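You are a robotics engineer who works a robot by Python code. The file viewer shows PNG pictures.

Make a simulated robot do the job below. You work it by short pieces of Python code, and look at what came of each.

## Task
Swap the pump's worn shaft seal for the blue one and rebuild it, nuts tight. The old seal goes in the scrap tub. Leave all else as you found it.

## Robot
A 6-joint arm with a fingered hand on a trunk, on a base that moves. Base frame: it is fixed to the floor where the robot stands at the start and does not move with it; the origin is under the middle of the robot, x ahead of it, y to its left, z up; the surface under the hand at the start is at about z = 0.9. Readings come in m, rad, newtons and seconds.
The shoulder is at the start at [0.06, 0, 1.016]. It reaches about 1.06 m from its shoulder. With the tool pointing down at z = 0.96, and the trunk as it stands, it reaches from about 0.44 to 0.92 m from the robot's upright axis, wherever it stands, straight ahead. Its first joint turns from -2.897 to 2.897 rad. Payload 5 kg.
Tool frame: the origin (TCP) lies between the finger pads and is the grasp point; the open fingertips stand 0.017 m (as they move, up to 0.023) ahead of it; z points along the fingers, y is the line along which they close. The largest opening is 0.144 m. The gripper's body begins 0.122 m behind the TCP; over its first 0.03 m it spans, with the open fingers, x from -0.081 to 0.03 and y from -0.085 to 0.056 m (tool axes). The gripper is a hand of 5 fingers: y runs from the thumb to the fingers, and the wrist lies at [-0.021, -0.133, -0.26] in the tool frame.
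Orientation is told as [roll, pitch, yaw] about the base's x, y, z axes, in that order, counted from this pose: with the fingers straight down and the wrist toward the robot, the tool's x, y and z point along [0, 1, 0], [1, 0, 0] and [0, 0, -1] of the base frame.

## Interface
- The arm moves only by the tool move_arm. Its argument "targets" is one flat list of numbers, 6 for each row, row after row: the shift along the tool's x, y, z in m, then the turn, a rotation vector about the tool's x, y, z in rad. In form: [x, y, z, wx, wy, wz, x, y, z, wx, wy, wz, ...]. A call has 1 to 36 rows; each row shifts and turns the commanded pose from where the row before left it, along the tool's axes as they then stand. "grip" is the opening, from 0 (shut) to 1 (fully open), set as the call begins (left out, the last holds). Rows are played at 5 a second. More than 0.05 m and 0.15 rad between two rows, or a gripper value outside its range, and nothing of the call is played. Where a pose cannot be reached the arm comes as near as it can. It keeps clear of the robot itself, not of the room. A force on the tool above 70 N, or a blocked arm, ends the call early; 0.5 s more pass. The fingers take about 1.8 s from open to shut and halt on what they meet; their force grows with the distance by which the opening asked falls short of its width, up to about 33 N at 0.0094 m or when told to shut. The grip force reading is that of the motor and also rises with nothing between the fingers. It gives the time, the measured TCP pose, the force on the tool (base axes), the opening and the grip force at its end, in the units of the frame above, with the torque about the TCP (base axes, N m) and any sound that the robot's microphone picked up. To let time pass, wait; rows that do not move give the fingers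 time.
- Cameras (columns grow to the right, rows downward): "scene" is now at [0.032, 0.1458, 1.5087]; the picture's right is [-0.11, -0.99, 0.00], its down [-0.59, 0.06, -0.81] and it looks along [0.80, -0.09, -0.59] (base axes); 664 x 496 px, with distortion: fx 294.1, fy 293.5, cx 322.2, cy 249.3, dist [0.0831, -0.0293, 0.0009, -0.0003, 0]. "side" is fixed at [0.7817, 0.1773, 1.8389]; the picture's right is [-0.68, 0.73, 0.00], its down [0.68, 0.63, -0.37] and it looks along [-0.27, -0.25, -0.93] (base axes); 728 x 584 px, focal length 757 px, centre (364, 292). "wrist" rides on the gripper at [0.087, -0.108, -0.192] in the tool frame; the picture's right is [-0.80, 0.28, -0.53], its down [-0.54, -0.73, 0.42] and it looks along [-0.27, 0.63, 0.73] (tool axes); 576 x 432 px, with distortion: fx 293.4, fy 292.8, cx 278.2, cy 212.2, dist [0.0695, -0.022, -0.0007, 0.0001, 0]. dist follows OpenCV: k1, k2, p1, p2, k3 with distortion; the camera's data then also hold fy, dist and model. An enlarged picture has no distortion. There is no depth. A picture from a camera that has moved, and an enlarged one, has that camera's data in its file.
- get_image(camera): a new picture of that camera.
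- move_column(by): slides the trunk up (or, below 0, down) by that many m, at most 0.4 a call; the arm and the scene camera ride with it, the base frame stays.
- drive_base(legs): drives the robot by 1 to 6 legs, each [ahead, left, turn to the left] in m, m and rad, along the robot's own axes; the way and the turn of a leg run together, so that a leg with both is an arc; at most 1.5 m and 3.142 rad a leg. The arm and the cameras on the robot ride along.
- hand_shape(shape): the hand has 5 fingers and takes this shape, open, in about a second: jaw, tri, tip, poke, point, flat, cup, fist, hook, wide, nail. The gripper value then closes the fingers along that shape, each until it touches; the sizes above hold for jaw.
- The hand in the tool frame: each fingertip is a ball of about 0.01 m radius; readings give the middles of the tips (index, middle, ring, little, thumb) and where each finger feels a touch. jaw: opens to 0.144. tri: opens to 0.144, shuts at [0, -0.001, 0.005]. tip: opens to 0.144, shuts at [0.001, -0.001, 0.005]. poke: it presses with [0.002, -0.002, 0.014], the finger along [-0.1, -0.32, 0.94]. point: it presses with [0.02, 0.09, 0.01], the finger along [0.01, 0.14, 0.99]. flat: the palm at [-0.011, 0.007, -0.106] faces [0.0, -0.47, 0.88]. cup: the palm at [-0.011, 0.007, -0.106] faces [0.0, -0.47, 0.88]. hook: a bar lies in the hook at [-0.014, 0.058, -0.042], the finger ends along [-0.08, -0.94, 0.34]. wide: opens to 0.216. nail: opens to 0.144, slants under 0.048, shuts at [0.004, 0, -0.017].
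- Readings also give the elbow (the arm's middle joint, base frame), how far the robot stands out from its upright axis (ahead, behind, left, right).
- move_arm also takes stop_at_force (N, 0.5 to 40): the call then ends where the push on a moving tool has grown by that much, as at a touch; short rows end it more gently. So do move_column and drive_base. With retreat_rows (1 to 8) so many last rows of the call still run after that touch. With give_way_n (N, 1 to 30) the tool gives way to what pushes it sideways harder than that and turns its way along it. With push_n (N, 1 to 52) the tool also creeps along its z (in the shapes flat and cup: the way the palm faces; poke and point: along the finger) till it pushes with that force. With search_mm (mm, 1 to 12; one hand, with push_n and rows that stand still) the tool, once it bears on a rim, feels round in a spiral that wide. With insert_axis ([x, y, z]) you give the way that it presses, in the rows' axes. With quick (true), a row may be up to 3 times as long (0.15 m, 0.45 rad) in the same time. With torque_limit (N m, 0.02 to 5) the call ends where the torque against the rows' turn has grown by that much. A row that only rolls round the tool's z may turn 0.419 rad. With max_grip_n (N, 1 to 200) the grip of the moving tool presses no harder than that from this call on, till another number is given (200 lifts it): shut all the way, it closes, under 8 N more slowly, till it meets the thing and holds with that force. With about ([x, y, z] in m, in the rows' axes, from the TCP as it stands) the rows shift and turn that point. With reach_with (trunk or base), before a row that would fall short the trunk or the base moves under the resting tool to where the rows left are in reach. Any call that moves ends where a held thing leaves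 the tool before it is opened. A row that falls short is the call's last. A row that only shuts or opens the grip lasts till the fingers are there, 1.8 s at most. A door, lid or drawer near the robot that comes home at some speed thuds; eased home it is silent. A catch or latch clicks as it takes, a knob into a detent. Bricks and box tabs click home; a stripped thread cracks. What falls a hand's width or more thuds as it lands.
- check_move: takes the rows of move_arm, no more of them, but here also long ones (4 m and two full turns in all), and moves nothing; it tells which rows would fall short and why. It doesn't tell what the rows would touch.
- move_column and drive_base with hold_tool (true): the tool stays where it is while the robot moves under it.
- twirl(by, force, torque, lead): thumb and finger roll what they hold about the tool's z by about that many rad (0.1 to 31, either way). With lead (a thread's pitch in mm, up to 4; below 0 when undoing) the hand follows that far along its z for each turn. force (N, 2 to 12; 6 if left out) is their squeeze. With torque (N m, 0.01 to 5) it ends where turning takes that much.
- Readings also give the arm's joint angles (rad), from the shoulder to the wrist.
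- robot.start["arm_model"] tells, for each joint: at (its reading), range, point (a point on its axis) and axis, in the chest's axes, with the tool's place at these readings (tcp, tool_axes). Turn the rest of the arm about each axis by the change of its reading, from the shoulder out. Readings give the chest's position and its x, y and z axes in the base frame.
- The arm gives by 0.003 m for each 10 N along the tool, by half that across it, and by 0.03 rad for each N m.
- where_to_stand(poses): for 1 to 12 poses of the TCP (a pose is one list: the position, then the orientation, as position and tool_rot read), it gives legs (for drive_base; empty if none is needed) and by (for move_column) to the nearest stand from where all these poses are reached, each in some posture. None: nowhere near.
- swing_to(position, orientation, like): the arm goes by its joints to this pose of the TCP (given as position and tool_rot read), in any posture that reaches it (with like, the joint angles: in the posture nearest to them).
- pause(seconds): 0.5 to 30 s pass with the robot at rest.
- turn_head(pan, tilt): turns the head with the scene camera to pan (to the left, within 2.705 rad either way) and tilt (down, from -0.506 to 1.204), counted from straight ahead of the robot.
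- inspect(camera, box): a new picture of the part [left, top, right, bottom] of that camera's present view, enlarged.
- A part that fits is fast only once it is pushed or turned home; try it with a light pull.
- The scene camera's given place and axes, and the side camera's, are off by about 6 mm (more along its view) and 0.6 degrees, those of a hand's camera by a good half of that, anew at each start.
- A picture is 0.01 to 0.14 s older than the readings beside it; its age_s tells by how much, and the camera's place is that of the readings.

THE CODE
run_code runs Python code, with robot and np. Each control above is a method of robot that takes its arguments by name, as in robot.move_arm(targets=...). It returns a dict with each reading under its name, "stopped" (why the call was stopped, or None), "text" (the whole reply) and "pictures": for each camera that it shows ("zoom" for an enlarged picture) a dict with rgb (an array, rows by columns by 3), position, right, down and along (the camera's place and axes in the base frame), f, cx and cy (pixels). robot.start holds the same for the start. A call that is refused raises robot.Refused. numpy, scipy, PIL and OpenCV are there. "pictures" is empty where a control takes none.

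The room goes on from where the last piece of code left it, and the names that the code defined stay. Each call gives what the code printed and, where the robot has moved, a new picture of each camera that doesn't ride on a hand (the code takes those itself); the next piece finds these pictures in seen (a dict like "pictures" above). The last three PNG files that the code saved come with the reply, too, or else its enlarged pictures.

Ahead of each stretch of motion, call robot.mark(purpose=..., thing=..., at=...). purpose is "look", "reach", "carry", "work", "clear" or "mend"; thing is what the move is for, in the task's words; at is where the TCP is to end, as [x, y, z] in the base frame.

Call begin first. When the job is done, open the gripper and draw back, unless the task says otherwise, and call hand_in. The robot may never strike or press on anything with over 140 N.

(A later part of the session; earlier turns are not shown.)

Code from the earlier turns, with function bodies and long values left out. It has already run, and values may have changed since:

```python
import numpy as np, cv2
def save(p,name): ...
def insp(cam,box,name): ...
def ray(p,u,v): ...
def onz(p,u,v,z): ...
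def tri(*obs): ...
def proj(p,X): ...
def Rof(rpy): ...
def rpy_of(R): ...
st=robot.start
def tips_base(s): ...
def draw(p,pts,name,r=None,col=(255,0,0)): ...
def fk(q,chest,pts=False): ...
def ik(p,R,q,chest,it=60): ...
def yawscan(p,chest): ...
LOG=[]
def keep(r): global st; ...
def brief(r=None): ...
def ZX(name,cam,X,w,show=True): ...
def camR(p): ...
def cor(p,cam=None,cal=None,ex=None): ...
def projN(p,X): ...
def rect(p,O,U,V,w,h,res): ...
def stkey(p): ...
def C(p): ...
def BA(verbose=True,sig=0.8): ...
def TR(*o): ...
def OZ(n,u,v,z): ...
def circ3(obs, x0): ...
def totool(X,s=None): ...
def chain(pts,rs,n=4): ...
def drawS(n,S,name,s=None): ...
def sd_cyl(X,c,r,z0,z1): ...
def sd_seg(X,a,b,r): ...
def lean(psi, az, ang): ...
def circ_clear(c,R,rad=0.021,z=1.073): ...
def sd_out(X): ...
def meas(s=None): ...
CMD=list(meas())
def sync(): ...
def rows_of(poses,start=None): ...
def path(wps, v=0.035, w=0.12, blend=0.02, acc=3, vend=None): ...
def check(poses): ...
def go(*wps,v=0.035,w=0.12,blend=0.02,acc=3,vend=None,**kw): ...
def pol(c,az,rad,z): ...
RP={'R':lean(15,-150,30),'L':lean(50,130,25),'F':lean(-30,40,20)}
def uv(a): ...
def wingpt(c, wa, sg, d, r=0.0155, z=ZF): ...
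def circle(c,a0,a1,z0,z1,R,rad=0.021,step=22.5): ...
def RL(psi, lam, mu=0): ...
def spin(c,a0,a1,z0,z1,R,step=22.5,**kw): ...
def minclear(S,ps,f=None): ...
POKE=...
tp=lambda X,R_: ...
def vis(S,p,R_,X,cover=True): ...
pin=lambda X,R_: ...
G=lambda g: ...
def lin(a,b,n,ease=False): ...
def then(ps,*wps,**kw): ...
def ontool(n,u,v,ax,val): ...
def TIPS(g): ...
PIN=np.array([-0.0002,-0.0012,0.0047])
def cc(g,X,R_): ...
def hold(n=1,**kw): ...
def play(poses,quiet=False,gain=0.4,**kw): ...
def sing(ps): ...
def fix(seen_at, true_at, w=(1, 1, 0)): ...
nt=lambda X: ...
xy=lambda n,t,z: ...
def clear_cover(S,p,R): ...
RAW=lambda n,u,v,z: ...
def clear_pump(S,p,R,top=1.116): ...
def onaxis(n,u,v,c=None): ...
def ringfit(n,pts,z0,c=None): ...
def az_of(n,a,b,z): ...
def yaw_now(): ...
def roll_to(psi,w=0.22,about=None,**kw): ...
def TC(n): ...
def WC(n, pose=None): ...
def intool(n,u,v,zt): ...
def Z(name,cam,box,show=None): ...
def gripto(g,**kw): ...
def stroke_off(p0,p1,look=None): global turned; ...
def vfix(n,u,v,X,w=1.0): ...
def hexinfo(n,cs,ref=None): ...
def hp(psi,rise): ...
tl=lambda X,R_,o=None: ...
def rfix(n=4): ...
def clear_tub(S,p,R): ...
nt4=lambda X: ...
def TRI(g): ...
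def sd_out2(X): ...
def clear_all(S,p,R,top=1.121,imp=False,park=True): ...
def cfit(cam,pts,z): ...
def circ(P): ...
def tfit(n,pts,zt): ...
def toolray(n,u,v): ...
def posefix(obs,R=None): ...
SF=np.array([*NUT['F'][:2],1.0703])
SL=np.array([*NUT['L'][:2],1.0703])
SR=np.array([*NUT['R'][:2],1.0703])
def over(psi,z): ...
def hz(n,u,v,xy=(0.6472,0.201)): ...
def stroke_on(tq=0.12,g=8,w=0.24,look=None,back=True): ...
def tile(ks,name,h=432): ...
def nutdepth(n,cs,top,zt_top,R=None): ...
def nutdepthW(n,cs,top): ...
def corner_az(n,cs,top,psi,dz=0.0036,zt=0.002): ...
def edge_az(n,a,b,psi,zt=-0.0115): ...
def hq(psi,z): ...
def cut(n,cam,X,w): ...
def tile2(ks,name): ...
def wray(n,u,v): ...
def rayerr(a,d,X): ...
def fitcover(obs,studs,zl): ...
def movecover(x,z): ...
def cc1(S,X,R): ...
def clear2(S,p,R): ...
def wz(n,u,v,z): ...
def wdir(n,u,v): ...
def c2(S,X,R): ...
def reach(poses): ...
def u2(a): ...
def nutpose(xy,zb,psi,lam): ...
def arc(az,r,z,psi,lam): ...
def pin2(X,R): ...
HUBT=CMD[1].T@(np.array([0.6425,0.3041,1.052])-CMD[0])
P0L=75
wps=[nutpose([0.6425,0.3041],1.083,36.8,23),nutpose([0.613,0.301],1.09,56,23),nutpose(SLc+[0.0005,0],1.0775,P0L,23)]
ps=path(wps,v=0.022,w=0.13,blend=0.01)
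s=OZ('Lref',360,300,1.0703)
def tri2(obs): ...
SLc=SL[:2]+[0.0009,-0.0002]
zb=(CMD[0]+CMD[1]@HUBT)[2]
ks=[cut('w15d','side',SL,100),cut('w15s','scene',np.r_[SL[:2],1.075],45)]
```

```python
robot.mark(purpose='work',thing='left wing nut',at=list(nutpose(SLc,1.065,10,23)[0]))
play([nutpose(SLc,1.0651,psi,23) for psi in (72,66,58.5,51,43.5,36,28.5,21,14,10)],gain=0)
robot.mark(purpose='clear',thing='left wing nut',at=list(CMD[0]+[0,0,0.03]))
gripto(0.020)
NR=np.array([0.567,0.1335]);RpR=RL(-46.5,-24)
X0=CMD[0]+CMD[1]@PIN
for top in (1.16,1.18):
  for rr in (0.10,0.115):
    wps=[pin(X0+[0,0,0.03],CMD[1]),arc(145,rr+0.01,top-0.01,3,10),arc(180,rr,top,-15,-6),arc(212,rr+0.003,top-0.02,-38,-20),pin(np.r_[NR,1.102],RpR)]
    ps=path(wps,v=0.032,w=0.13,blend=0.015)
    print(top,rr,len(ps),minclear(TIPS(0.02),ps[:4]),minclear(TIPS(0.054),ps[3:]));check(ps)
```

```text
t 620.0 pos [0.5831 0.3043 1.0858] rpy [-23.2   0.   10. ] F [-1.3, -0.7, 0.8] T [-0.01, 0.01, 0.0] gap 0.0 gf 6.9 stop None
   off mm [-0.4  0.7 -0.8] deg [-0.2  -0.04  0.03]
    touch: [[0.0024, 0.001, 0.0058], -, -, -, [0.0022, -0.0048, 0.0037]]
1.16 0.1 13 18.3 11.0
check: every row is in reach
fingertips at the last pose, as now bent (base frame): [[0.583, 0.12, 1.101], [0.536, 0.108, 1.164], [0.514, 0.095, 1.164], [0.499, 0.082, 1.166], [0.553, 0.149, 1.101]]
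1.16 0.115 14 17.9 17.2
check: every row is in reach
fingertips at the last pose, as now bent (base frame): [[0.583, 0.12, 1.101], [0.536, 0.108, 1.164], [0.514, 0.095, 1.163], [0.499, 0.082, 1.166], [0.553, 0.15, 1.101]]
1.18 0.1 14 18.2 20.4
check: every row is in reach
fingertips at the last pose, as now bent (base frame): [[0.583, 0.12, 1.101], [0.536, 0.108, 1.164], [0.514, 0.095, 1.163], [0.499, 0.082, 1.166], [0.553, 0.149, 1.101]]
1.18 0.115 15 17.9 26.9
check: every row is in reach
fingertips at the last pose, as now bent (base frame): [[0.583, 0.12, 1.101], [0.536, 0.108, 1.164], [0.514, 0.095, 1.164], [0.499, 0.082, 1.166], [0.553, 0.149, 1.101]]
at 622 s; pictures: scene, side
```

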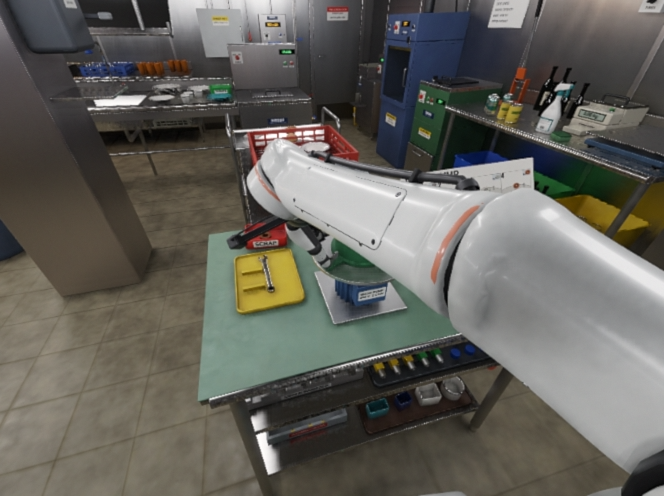

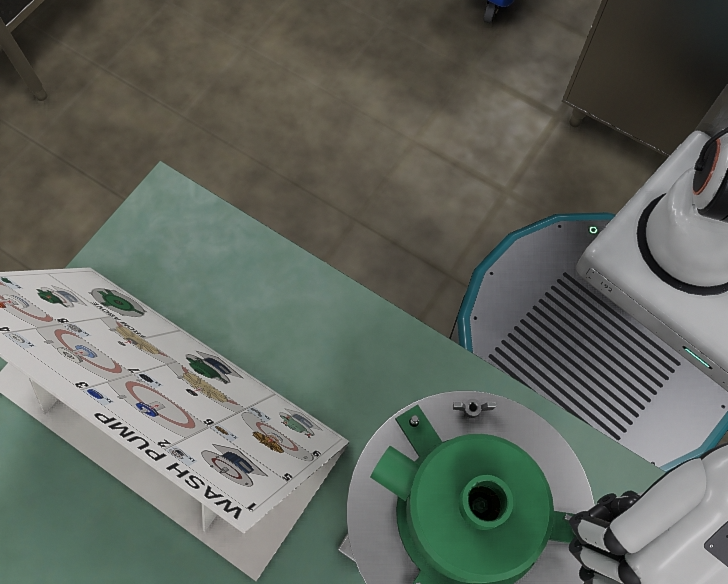

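```python
top,rr=1.165,0.115
wps=[pin(X0+[0,0,0.03],CMD[1]),arc(145,rr+0.01,top-0.01,3,10),arc(180,rr,top,-15,-6),arc(212,rr+0.003,top-0.02,-38,-20),pin(np.r_[NR,1.102],RpR)]
ps=path(wps,v=0.032,w=0.13,blend=0.015)
c=minclear(TIPS(0.054),ps);print(c)
if c>5:
    robot.mark(purpose='reach',thing='right wing nut',at=list(pin(np.r_[NR,1.07],RpR)[0]))
    play(ps,gain=0,grip=G(0.054))
    ks=[cut('w16','wrist',np.r_[NR,1.07],110),cut('w16s','scene',np.r_[NR,1.08],60),cut('w16d','side',np.r_[NR,1.07],100),cut('w16L','side',SL,100)]
    tile2(ks,'t1.png')
```

```text
18.0
t 625.0 pos [0.5677 0.1319 1.1062] rpy [ 24.2   0.  -46.5] F [-0.4, 0.9, 0.0] T [0.03, -0.04, 0.03] gap 0.0507 gf 0.1 stop None
   off mm [ 1.1  0.5 -0.2] deg [ 0.12 -0.13 -0.02]
at 625 s; pictures: scene, side, t1.png
```

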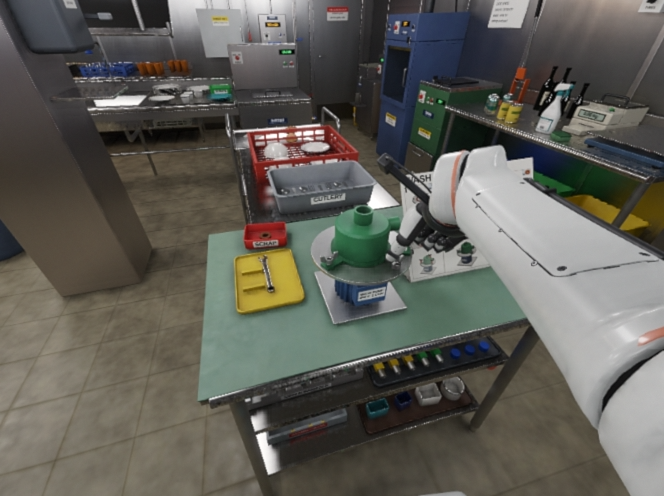

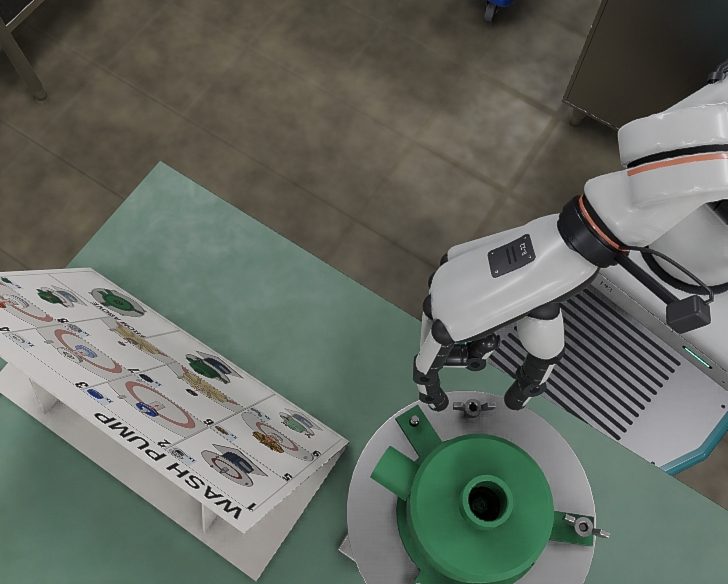

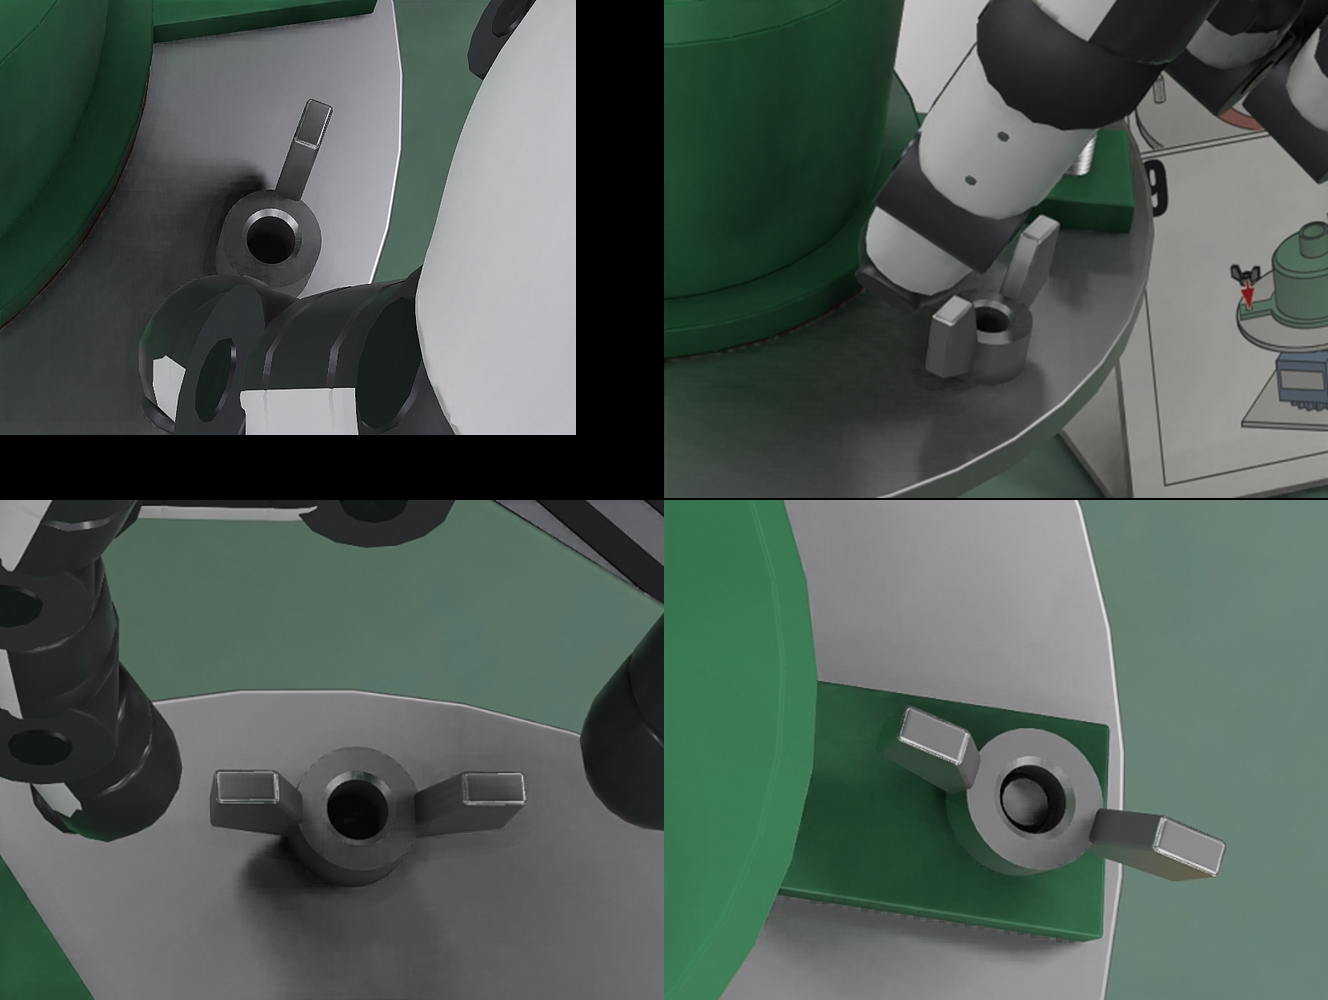

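```python
ht=OZ('w16d',358,305,1.0633);a=OZ('w16d',247,287,1.076);b=OZ('w16d',494,289,1.076);waR=np.degrees(np.arctan2(*(a-b)[1::-1]));print('side',ht,waR)
hw=wz('w16',271,237,1.0633);ww=wz('w16',314,123,1.076);print('wrist',hw,wdir('w16',271,237),np.degrees(np.arctan2(*(ww-hw)[1::-1])))
a=OZ('w16L',271,236,1.088);b=OZ('w16L',525,347,1.088);waL=np.degrees(np.arctan2(*(b-a)[1::-1]));print('L wings',waL,(a+b)/2)
NRc=(hw[:2]*0.7+ht[:2]*0.3);RpR=RL(waR,-24)
play(path([pin(np.r_[NRc,1.085],RpR),pin(np.r_[NRc,1.0700],RpR)],v=0.014),gain=0,stop_at_force=2.5)
gripto(0,max_grip_n=8)
if st['grasp_force']<6: hold(1)
brief();print(st['touch'])
ks=[cut('w17','wrist',np.r_[NR,1.07],110),cut('w17d','side',np.r_[NR,1.07],100)]
tile2(ks,'t1.png')
```

```text
side [0.567  0.1334 1.0633] -47.303568206019065
wrist [0.564  0.1325 1.0633] [ 0.2789 -0.3044] -48.47400852061501
L wings 109.459618733292 [0.5873 0.2883 1.088 ]
t 626.8 pos [0.5654 0.1325 1.074 ] rpy [ 24.   -0.1 -47. ] F [0.3, 0.4, 0.3] T [0.01, 0.02, -0.04] gap 0.0507 gf 0.0 stop None
   off mm [ 1.   1.8 -0.4] deg [-0.08 -0.08  0.32]
t 628.1 pos [0.5653 0.1325 1.0741] rpy [ 24.   -0.1 -47. ] F [0.5, -0.3, 0.8] T [0.01, 0.04, 0.0] gap 0.0352 gf 7.9 stop None
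[[-0.0003, 0.0208, 0.0059], None, None, None, [0.0, -0.022, 0.0044]]
at 628 s; pictures: scene, side, t1.png
```

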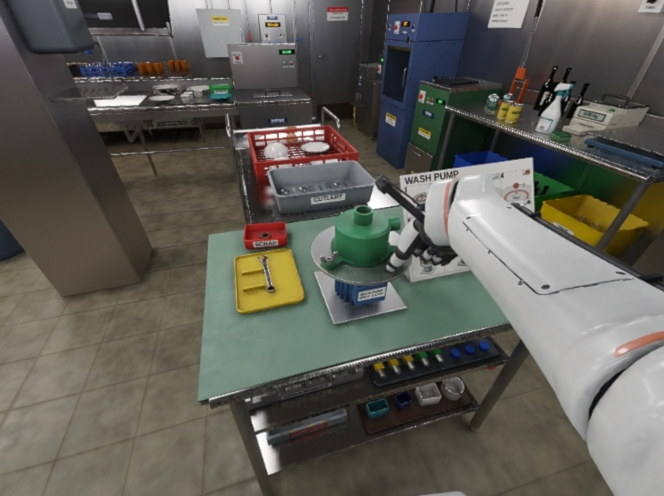

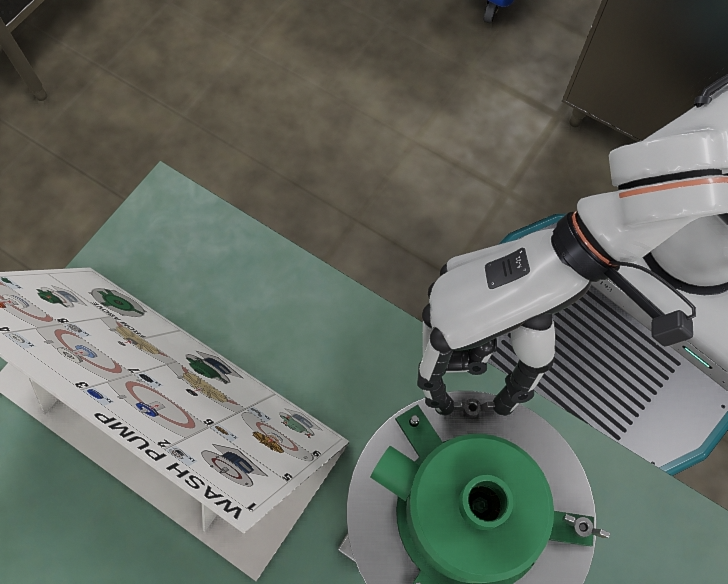

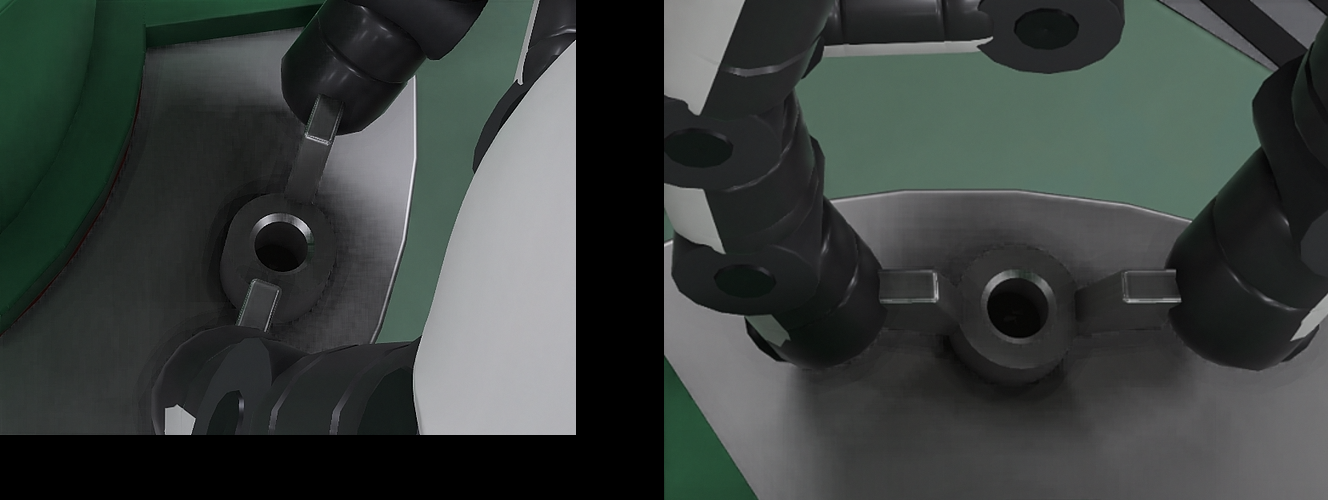

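```python
ht=OZ('w17d',354,305,1.0633);hw=wz('w17',282,243,1.0633);print(ht,hw,'CMD-true',(hw-ht)[:2])
HUBT=CMD[1].T@(np.r_[hw[:2],1.052]-CMD[0]);print(HUBT)
SRc=SR[:2]+0.7*(hw-ht)[:2]
print([(psi,round(float(np.min(clear_cover(TIPS(0.038),*nutpose(SRc,1.064,psi,-24))))*1e3),round(float(np.min(clear_cover(TIPS(0.05),*nutpose(SRc,1.064,psi,-24))))*1e3)) for psi in range(-75,-14,5)])
P0R=-24
ZX('Rref','side',SR,100,show=False)
wps=[nutpose(hw,1.083,-47.3,-24),nutpose([0.589,0.111],1.089,-38,-24),nutpose(SRc,1.0775,P0R,-24)]
ps=path(wps,v=0.022,w=0.13,blend=0.01)
fin=[nutpose(SRc,1.064,psi,-24) for psi in (-24,-35,-45,-55,-62)]
c=minclear(TIPS(0.038),ps,clear2);print(len(ps),c);check(ps+fin)
if c>3:
    robot.mark(purpose='carry',thing='right wing nut',at=list(fin[0][0]))
    play(ps,gain=0)
    ks=[cut('w18d','side',SR,100),'Rref',cut('w18s','scene',np.r_[SR[:2],1.08],45),cut('w18','wrist',np.r_[SR[:2],1.08],90)]
    tile2(ks,'t1.png')
```

```text
[0.5674 0.133  1.0633] [0.565  0.132  1.0633] CMD-true [-0.0024 -0.001 ]
[-0.0079 -0.0006  0.021 ]
[(-75, 1, -1), (-70, 5, 3), (-65, 8, 7), (-60, 12, 10), (-55, 13, 13), (-50, 13, 13), (-45, 13, 13), (-40, 13, 13), (-35, 13, 13), (-30, 13, 13), (-25, 10, 10), (-20, 7, 7), (-15, 4, 3)]
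7 6.5
check: every row is in reach
fingertips at the last pose, as now bent (base frame): [[0.632, 0.073, 1.08], [0.577, 0.082, 1.149], [0.553, 0.075, 1.15], [0.537, 0.066, 1.151], [0.603, 0.126, 1.082]]
t 630.5 pos [0.6193 0.097  1.0976] rpy [ 24.2  -0.1 -24. ] F [-1.2, 0.3, -0.6] T [-0.02, -0.01, 0.0] gap 0.0359 gf 7.6 stop None
   off mm [ 2.5  0.8 -2.3] deg [ 0.14 -0.13 -0.01]
    touch: [[0.0002, 0.0208, 0.0053], -, -, -, [0.0002, -0.0231, 0.004]]
at 631 s; pictures: scene, side, t1.png
```

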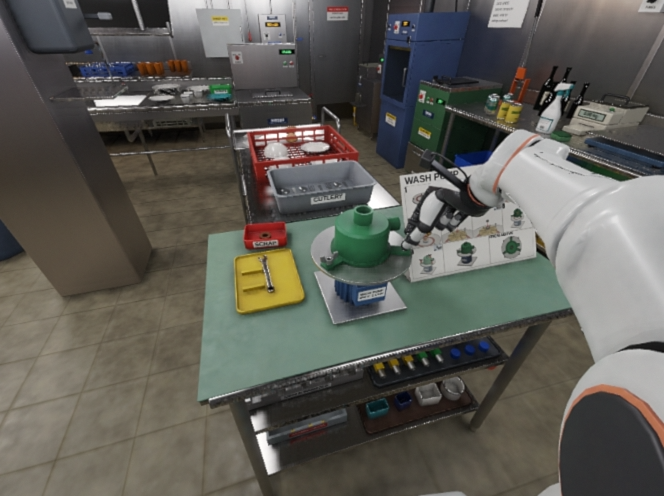

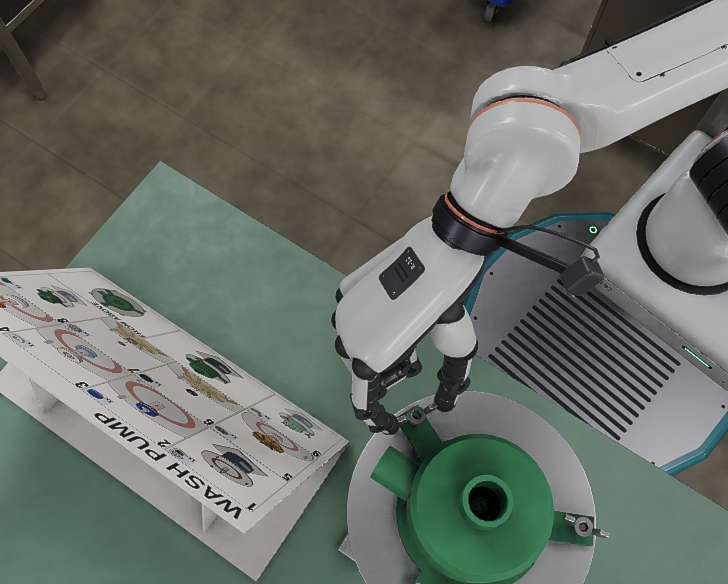

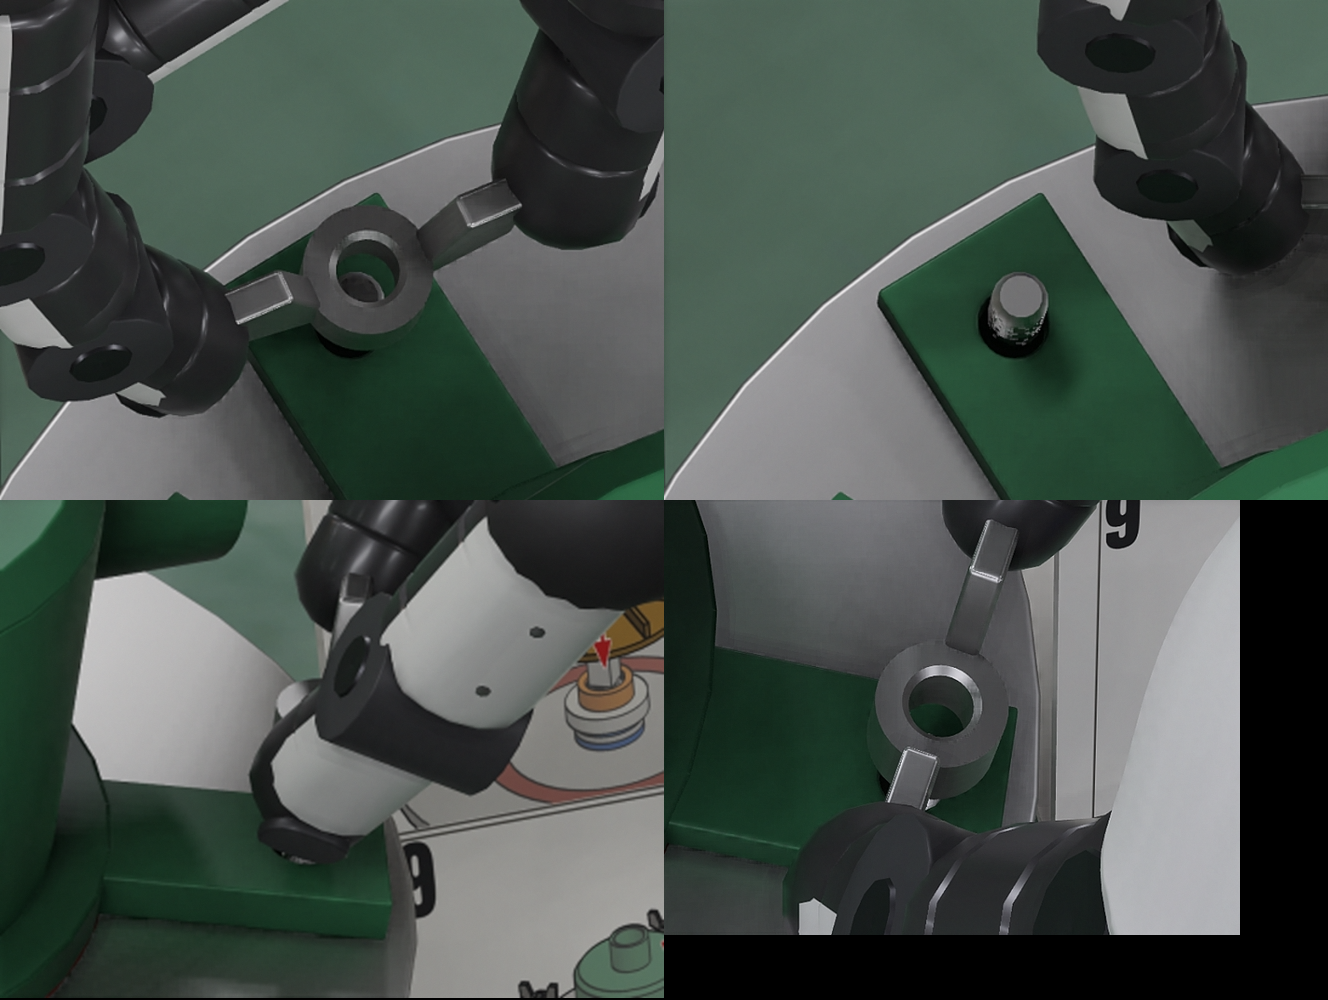

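```python
s=OZ('Rref',358,296,1.0703);print('stud',s)
print('far wing',tri2([('w18d',260,298),('w18s',355,87)]))
for zt in (1.0865,1.0878,1.089):
    h=OZ('w18d',368,269,zt);m=OZ('w18d',373.5,251,zt+0.0127);print(zt,np.round((s-h)[:2]*1e3,2),'tilt',np.round((m-h)[:2]*1e3,2))
h=OZ('w18d',368,269,1.0875);m=OZ('w18d',373.5,251,1.1002)
e=(s-(h-0.5*(m-h)))[:2];print(e)
SRc=SRc+e
play([nutpose(SRc,z,P0R,-24) for z in (1.0748,1.072,1.0695,1.067,1.0650,1.0642)],gain=0,stop_at_force=2.0)
zb=(CMD[0]+CMD[1]@HUBT)[2];print(zb)
ks=[cut('w19d','side',SR,100),cut('w19','wrist',np.r_[SR[:2],1.075],90)]
tile2(ks,'t1.png')
```

```text
stud [0.619  0.0983 1.0703]
far wing (array([0.6346, 0.0919, 1.1011]), np.float64(0.07))
1.0865 [ 0.41 -0.08] tilt [0.33 0.16]
1.0878 [ 0.14 -0.21] tilt [0.33 0.16]
1.089 [-0.12 -0.33] tilt [0.33 0.17]
[ 0.0004 -0.0001]
t 632.3 pos [0.6179 0.0967 1.0864] rpy [ 24.2  -0.1 -24. ] F [1.7, -1.2, -0.3] T [-0.03, -0.03, -0.02] gap 0.0364 gf 8.3 stop stopped in row 6: the force on the tool changed by as much as was asked; the commanded pose now lies on the row's line, as far along as the tool got
   off mm [ 0.7  0.6 -0.2] deg [ 0.14 -0.13 -0.01]
    touch: [[-0.0003, 0.0219, 0.0057], -, -, -, [-0.0004, -0.0223, 0.004]]
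1.0642
at 632 s; pictures: scene, side, t1.png
```

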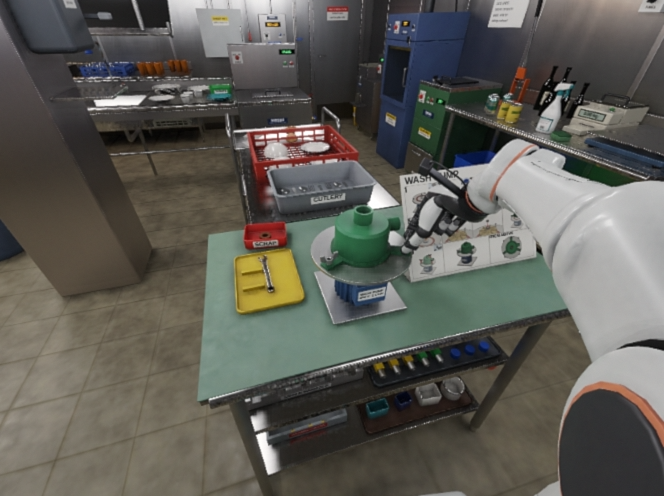

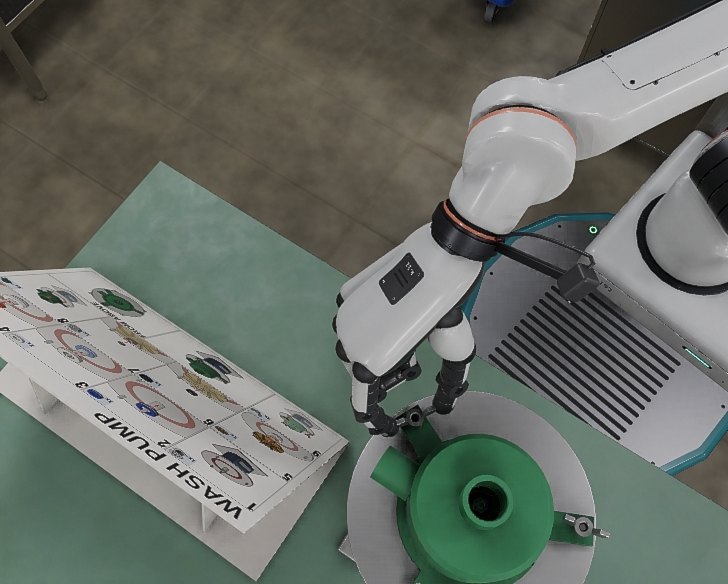

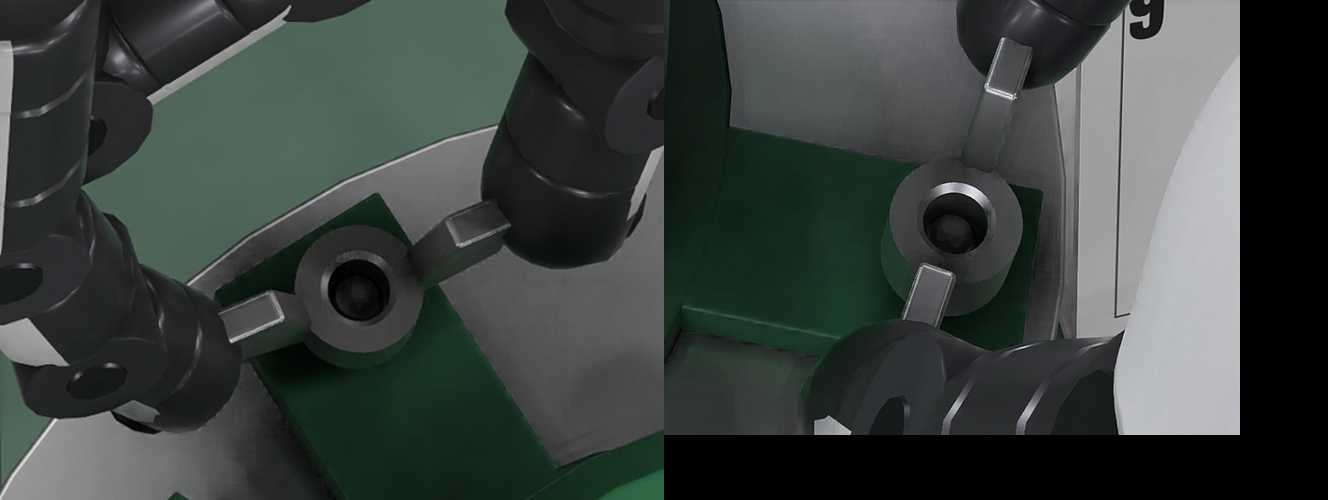

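```python
robot.mark(purpose='work',thing='right wing nut',at=list(nutpose(SRc,1.064,-62,-24)[0]))
SRc=SRc+[0.0004,-0.0003]
play([nutpose(SRc,1.0638,psi,-24) for psi in (-27,-33,-40,-47,-54,-59,-62)],gain=0)
robot.mark(purpose='clear',thing='right wing nut',at=list(CMD[0]+[0,0,0.03]))
gripto(0.052)
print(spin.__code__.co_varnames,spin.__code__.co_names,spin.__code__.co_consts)
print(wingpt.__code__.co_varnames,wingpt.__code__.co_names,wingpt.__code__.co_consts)
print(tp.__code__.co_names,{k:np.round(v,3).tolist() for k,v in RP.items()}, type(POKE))
for l in LOG:
    if l.get('shape')=='poke':
        print(l['time'],l['position'],l['ft_force'],l['finger_gap'],l['fingertips'][0],l.get('touch') and [t for t in l['touch'] if t],(l['stopped'] or '')[:30])
```

```text
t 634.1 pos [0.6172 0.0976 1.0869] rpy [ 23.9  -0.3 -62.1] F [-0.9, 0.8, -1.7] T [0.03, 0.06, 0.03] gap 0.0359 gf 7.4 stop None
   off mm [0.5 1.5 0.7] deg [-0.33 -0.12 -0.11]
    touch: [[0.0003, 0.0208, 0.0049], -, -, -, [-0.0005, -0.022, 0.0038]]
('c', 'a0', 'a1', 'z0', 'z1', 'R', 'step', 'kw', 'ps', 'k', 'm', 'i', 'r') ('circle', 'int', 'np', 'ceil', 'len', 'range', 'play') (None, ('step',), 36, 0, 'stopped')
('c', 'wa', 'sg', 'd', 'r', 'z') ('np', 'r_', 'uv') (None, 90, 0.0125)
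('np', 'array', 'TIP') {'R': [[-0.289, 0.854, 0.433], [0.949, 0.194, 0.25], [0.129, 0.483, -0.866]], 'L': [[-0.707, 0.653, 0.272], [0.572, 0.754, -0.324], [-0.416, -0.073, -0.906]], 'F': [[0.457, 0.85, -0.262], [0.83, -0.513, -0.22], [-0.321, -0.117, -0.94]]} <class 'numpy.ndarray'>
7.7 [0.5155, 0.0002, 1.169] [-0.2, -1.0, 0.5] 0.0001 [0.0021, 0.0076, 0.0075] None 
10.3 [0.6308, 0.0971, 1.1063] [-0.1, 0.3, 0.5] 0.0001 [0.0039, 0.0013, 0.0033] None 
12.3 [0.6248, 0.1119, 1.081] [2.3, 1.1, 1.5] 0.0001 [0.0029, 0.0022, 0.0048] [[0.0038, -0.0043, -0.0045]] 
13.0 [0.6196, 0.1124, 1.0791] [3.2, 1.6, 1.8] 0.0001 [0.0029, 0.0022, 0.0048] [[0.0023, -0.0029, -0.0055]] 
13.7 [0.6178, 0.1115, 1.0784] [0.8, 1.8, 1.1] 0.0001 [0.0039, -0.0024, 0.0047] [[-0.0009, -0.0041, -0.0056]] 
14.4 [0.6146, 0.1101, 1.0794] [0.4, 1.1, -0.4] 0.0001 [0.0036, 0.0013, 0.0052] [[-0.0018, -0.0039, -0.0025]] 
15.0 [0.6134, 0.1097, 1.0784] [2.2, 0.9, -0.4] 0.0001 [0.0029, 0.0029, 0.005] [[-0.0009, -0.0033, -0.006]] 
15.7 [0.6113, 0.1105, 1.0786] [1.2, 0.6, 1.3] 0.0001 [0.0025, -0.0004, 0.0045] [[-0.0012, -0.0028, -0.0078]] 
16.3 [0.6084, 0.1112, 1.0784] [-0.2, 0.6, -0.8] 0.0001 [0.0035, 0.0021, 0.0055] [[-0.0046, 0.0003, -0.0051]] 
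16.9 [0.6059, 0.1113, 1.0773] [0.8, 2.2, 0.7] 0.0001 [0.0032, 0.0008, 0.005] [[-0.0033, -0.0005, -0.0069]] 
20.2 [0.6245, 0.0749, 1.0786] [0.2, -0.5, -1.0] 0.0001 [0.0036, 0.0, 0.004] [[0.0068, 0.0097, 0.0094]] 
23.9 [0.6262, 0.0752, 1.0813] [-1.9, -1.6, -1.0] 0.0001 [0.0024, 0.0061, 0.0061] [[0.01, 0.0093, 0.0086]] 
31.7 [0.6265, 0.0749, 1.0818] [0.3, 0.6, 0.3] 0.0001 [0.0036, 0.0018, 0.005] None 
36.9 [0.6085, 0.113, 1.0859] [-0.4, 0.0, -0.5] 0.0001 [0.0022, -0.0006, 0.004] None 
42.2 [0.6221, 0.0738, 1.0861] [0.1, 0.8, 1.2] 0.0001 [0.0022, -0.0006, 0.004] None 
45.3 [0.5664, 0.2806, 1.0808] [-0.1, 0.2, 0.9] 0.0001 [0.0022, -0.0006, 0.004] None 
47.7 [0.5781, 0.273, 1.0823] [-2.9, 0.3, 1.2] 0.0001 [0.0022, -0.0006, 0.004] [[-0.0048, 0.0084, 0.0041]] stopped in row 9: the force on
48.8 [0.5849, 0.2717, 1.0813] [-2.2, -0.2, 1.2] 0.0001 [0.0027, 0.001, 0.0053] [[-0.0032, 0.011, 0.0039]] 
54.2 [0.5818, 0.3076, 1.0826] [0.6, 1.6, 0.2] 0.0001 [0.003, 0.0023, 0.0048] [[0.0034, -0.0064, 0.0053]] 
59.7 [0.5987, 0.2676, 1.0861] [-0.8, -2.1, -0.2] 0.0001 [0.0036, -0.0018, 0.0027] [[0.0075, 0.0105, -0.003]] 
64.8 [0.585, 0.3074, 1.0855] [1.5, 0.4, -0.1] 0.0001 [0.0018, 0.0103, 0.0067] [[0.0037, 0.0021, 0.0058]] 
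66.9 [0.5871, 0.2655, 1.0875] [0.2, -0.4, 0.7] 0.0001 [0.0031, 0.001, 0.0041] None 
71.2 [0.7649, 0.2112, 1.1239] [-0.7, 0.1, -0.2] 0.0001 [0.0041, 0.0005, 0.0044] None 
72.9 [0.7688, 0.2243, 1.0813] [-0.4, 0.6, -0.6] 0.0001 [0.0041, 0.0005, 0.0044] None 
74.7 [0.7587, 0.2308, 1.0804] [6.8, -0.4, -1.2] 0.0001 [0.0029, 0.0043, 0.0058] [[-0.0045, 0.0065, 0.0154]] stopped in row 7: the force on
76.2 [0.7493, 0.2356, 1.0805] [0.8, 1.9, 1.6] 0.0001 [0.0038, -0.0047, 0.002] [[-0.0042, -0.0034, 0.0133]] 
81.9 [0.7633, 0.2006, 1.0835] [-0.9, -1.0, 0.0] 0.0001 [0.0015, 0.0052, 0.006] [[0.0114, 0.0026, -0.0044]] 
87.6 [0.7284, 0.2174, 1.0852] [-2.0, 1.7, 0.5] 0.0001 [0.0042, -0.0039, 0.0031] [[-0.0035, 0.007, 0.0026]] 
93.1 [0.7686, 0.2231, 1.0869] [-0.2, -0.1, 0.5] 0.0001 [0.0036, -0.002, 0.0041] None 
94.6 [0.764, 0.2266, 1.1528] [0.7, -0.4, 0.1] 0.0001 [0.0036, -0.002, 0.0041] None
at 636 s; pictures: scene, side
```

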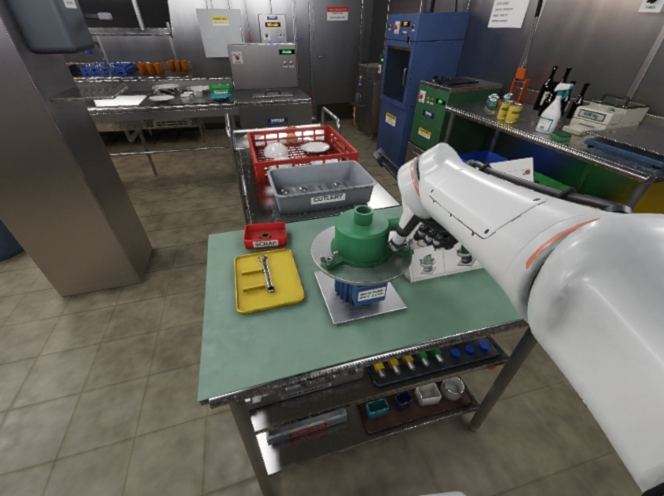

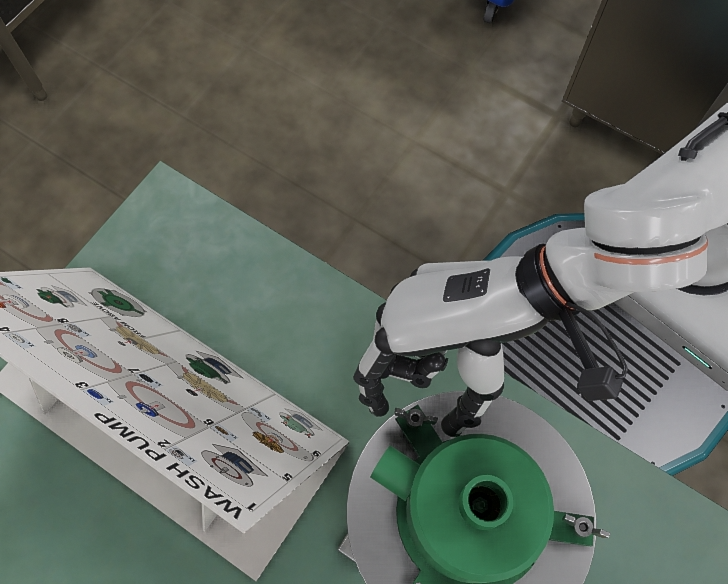

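```python
X0=CMD[0]+CMD[1]@PIN
RR_=RP['R']
park=tp(np.r_[SR[:2],1.14]+0.02*u2(-105),RR_)
ps=path([pin(X0+[0,0,0.028],CMD[1]),park],v=0.03,w=0.13,blend=0.015)
print(len(ps),minclear(TIPS(0.052),ps),[round(float(np.min(clear_cover(S,*park)))*1e3) for S in (TIPS(0.05),TIPS(0.1),TIPS(0.14),POKE)]);check(ps)
def circ_ps(c,a0,a1,z0,z1,R,r=0.021,step=22.5):
    n=max(1,int(np.ceil(abs(a1-a0)/step)))
    return [tp(np.r_[c[:2],z0+(z1-z0)*t]+r*u2(a0+(a1-a0)*t),R) for t in np.arange(1,n+1)/n]
for k,c in (('R',SR),('L',SL),('F',SF)):
    q=circ_ps(c,0,-360,1.076,1.076,RP[k]);print(k,min(float(np.min(clear_cover(POKE,*x)))*1e3 for x in q))
```

```text
14 8.3 [38, 41, 48, 49]
check: every row is in reach
fingertips at the last pose, as now bent (base frame): [[0.646, 0.085, 1.157], [0.582, 0.046, 1.199], [0.579, 0.021, 1.203], [0.578, 0.003, 1.208], [0.582, 0.07, 1.122]]
R 4.927539212373095
L 7.159011046936352
F 7.23106914393413
at 636 s; pictures: scene, side
```

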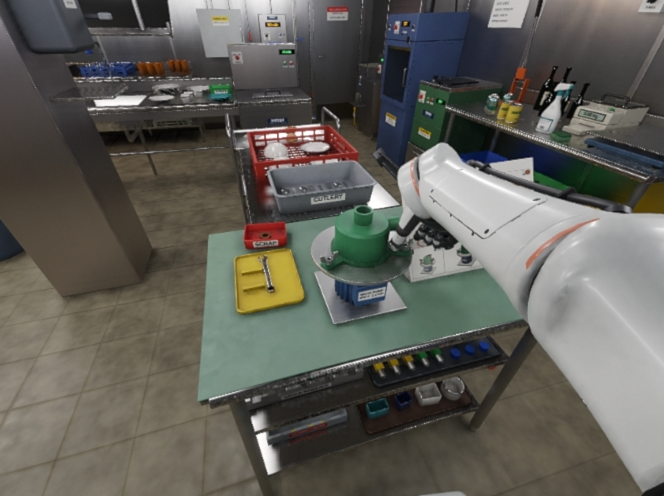

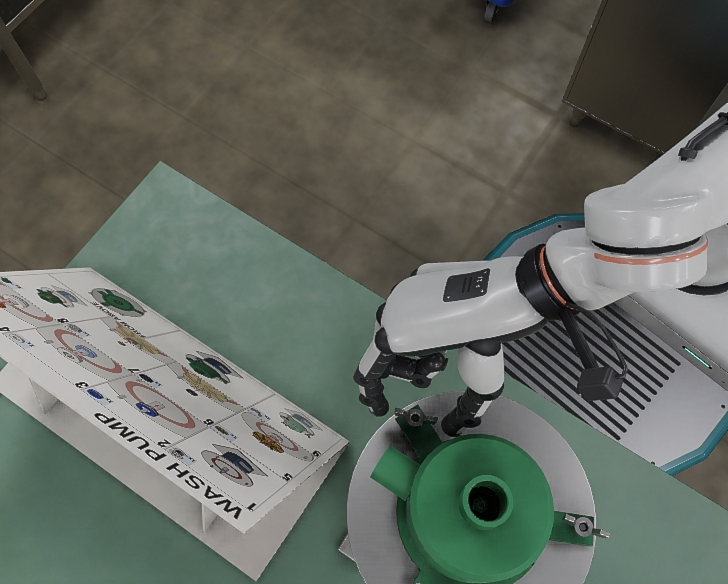

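```python
play(ps,gain=0,quiet=True)
robot.mark(purpose='reach',thing='right wing nut',at=list(tp(np.r_[SR[:2],1.081]+0.021*u2(-165),RR_)[0]))
keep(robot.hand_shape(shape='poke'))
cR=SR[:2]+[-0.0008,-0.0005]
play(path([tp(np.r_[cR,1.105]+0.023*u2(-160),RR_),tp(np.r_[cR,1.0815]+0.0215*u2(-165),RR_)],v=0.025,blend=0.01),gain=0)
print(st['fingertips'][0])
ks=[cut('x1d','side',SR,100),cut('x1s','scene',np.r_[SR[:2],1.08],45)]
tile2(ks,'t1.png')
```

```text
t 642.0 pos [0.5943 0.0899 1.0846] rpy [  8.3 -28.8  12.9] F [0.2, 0.0, 0.1] T [0.01, -0.03, -0.01] gap 0.0 gf 0.0 stop None
   off mm [-0.7  1.6 -0.2] deg [-0.19  0.08 -0.01]
[0.0039, 0.0002, 0.0035]
at 642 s; pictures: scene, side, t1.png
```

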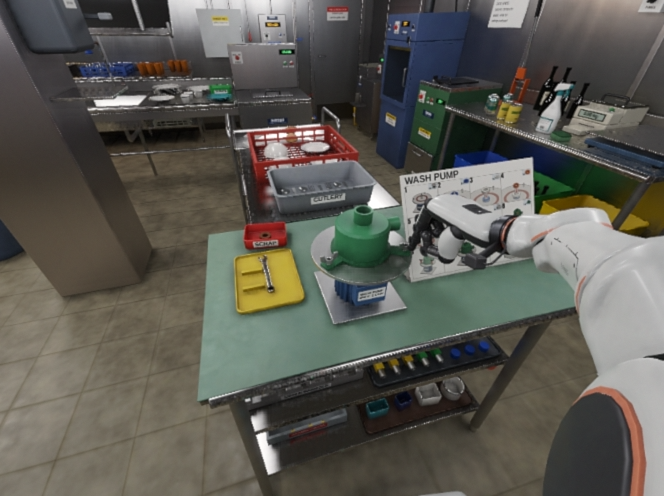

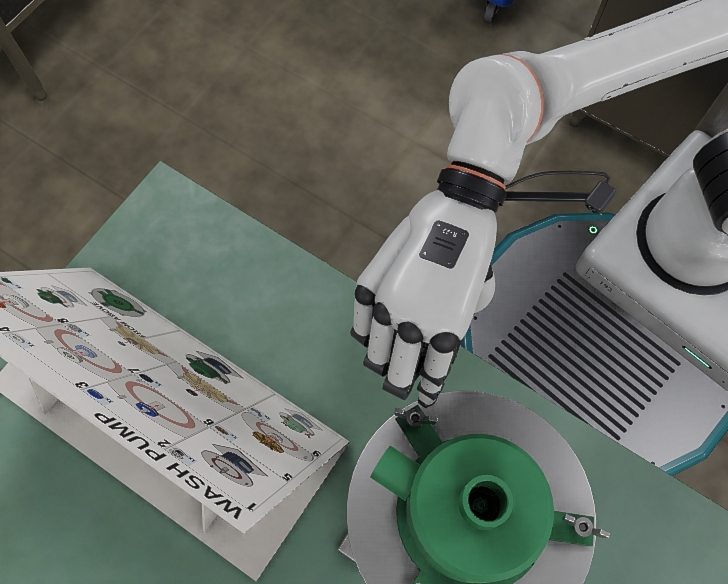

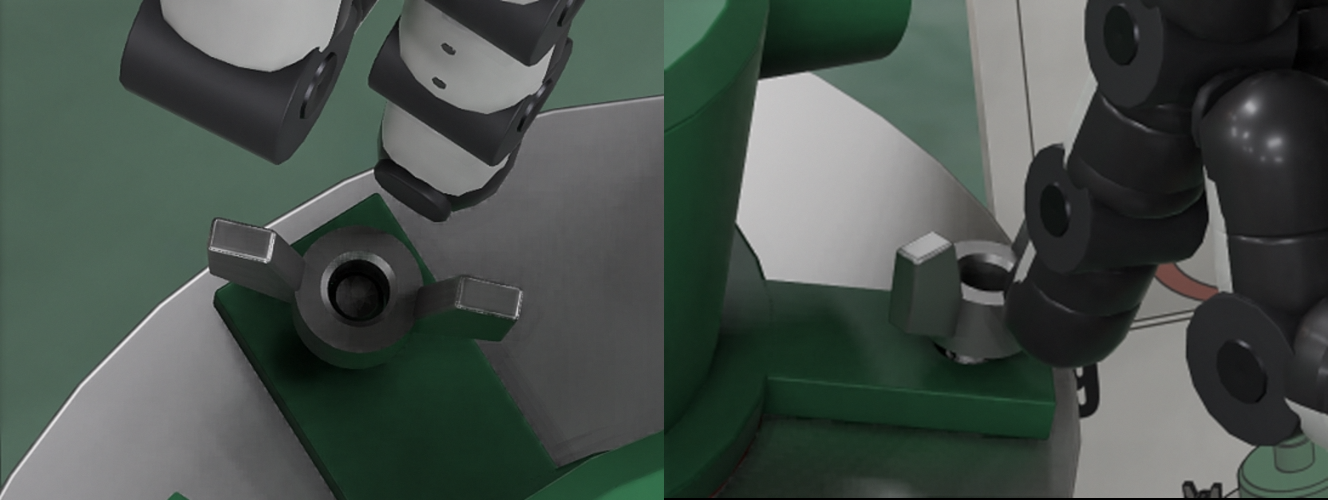

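```python
print('start wing top',tri2([('x1d',488,297),('x1s',260,245)]))
robot.mark(purpose='work',thing='right wing nut',at=list(tp(np.r_[cR,1.076]+0.021*u2(-165),RR_)[0]))
play(circ_ps(cR,-165,-885,1.0812,1.0788,RR_),gain=0)
print(st['fingertips'][0])
ks=[cut('x2d','side',SR,100),cut('x2s','scene',np.r_[SR[:2],1.08],45)]
tile2(ks,'t1.png')
```

```text
start wing top (array([0.6106, 0.1133, 1.0881]), np.float64(0.17))
t 648.9 pos [0.5966 0.0895 1.0834] rpy [  8.2 -28.8  13. ] F [-0.9, -1.9, 1.3] T [-0.01, 0.02, -0.03] gap 0.0 gf 0.0 stop None
   off mm [1.1 1.1 1.3] deg [-0.27 -0.    0.05]
    touch: [[0.0076, -0.0002, 0.0128], -, -, -, -]
[0.0045, -0.0062, 0.002]
at 649 s; pictures: scene, side, t1.png
```

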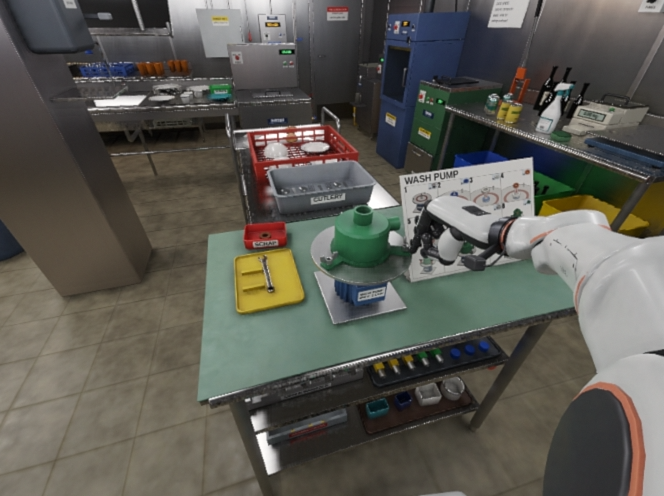

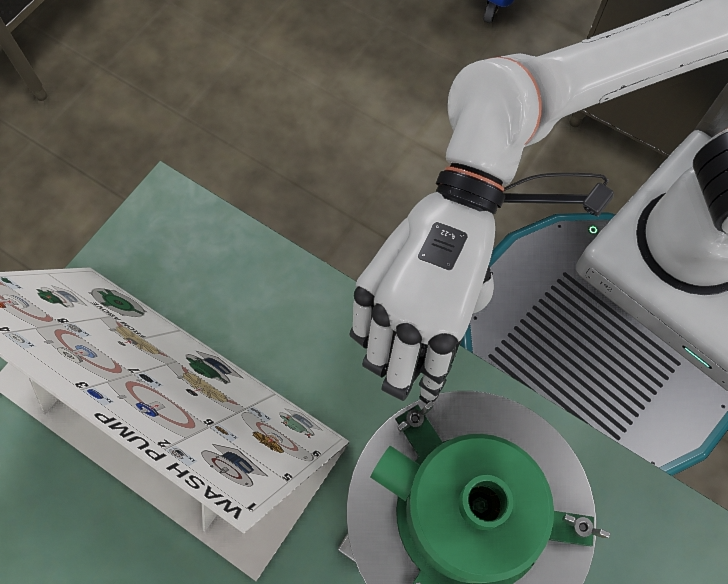

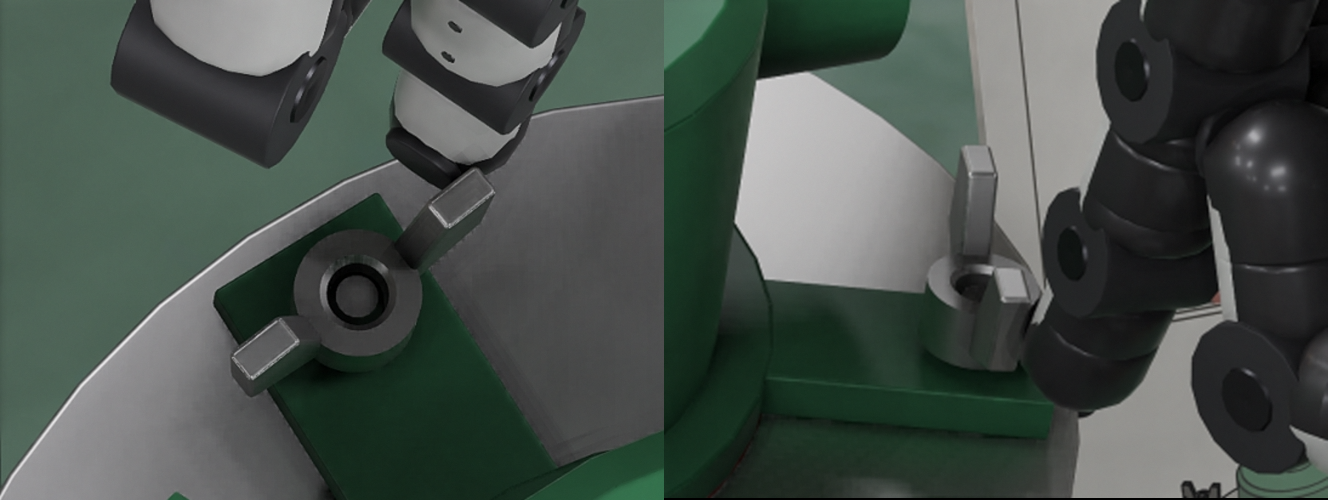

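```python
a,_=tri2([('x2d',461,197),('x2s',347,285)]);b,_=tri2([('x2d',266,346),('x2s',313,160)]);print(a,b,np.degrees(np.arctan2(*(a-b)[1::-1])))
```

```text
[0.602  0.1011 1.0854] [0.6361 0.0954 1.0858] 170.51313119967696
at 649 s; pictures: none, as the robot has not moved
```

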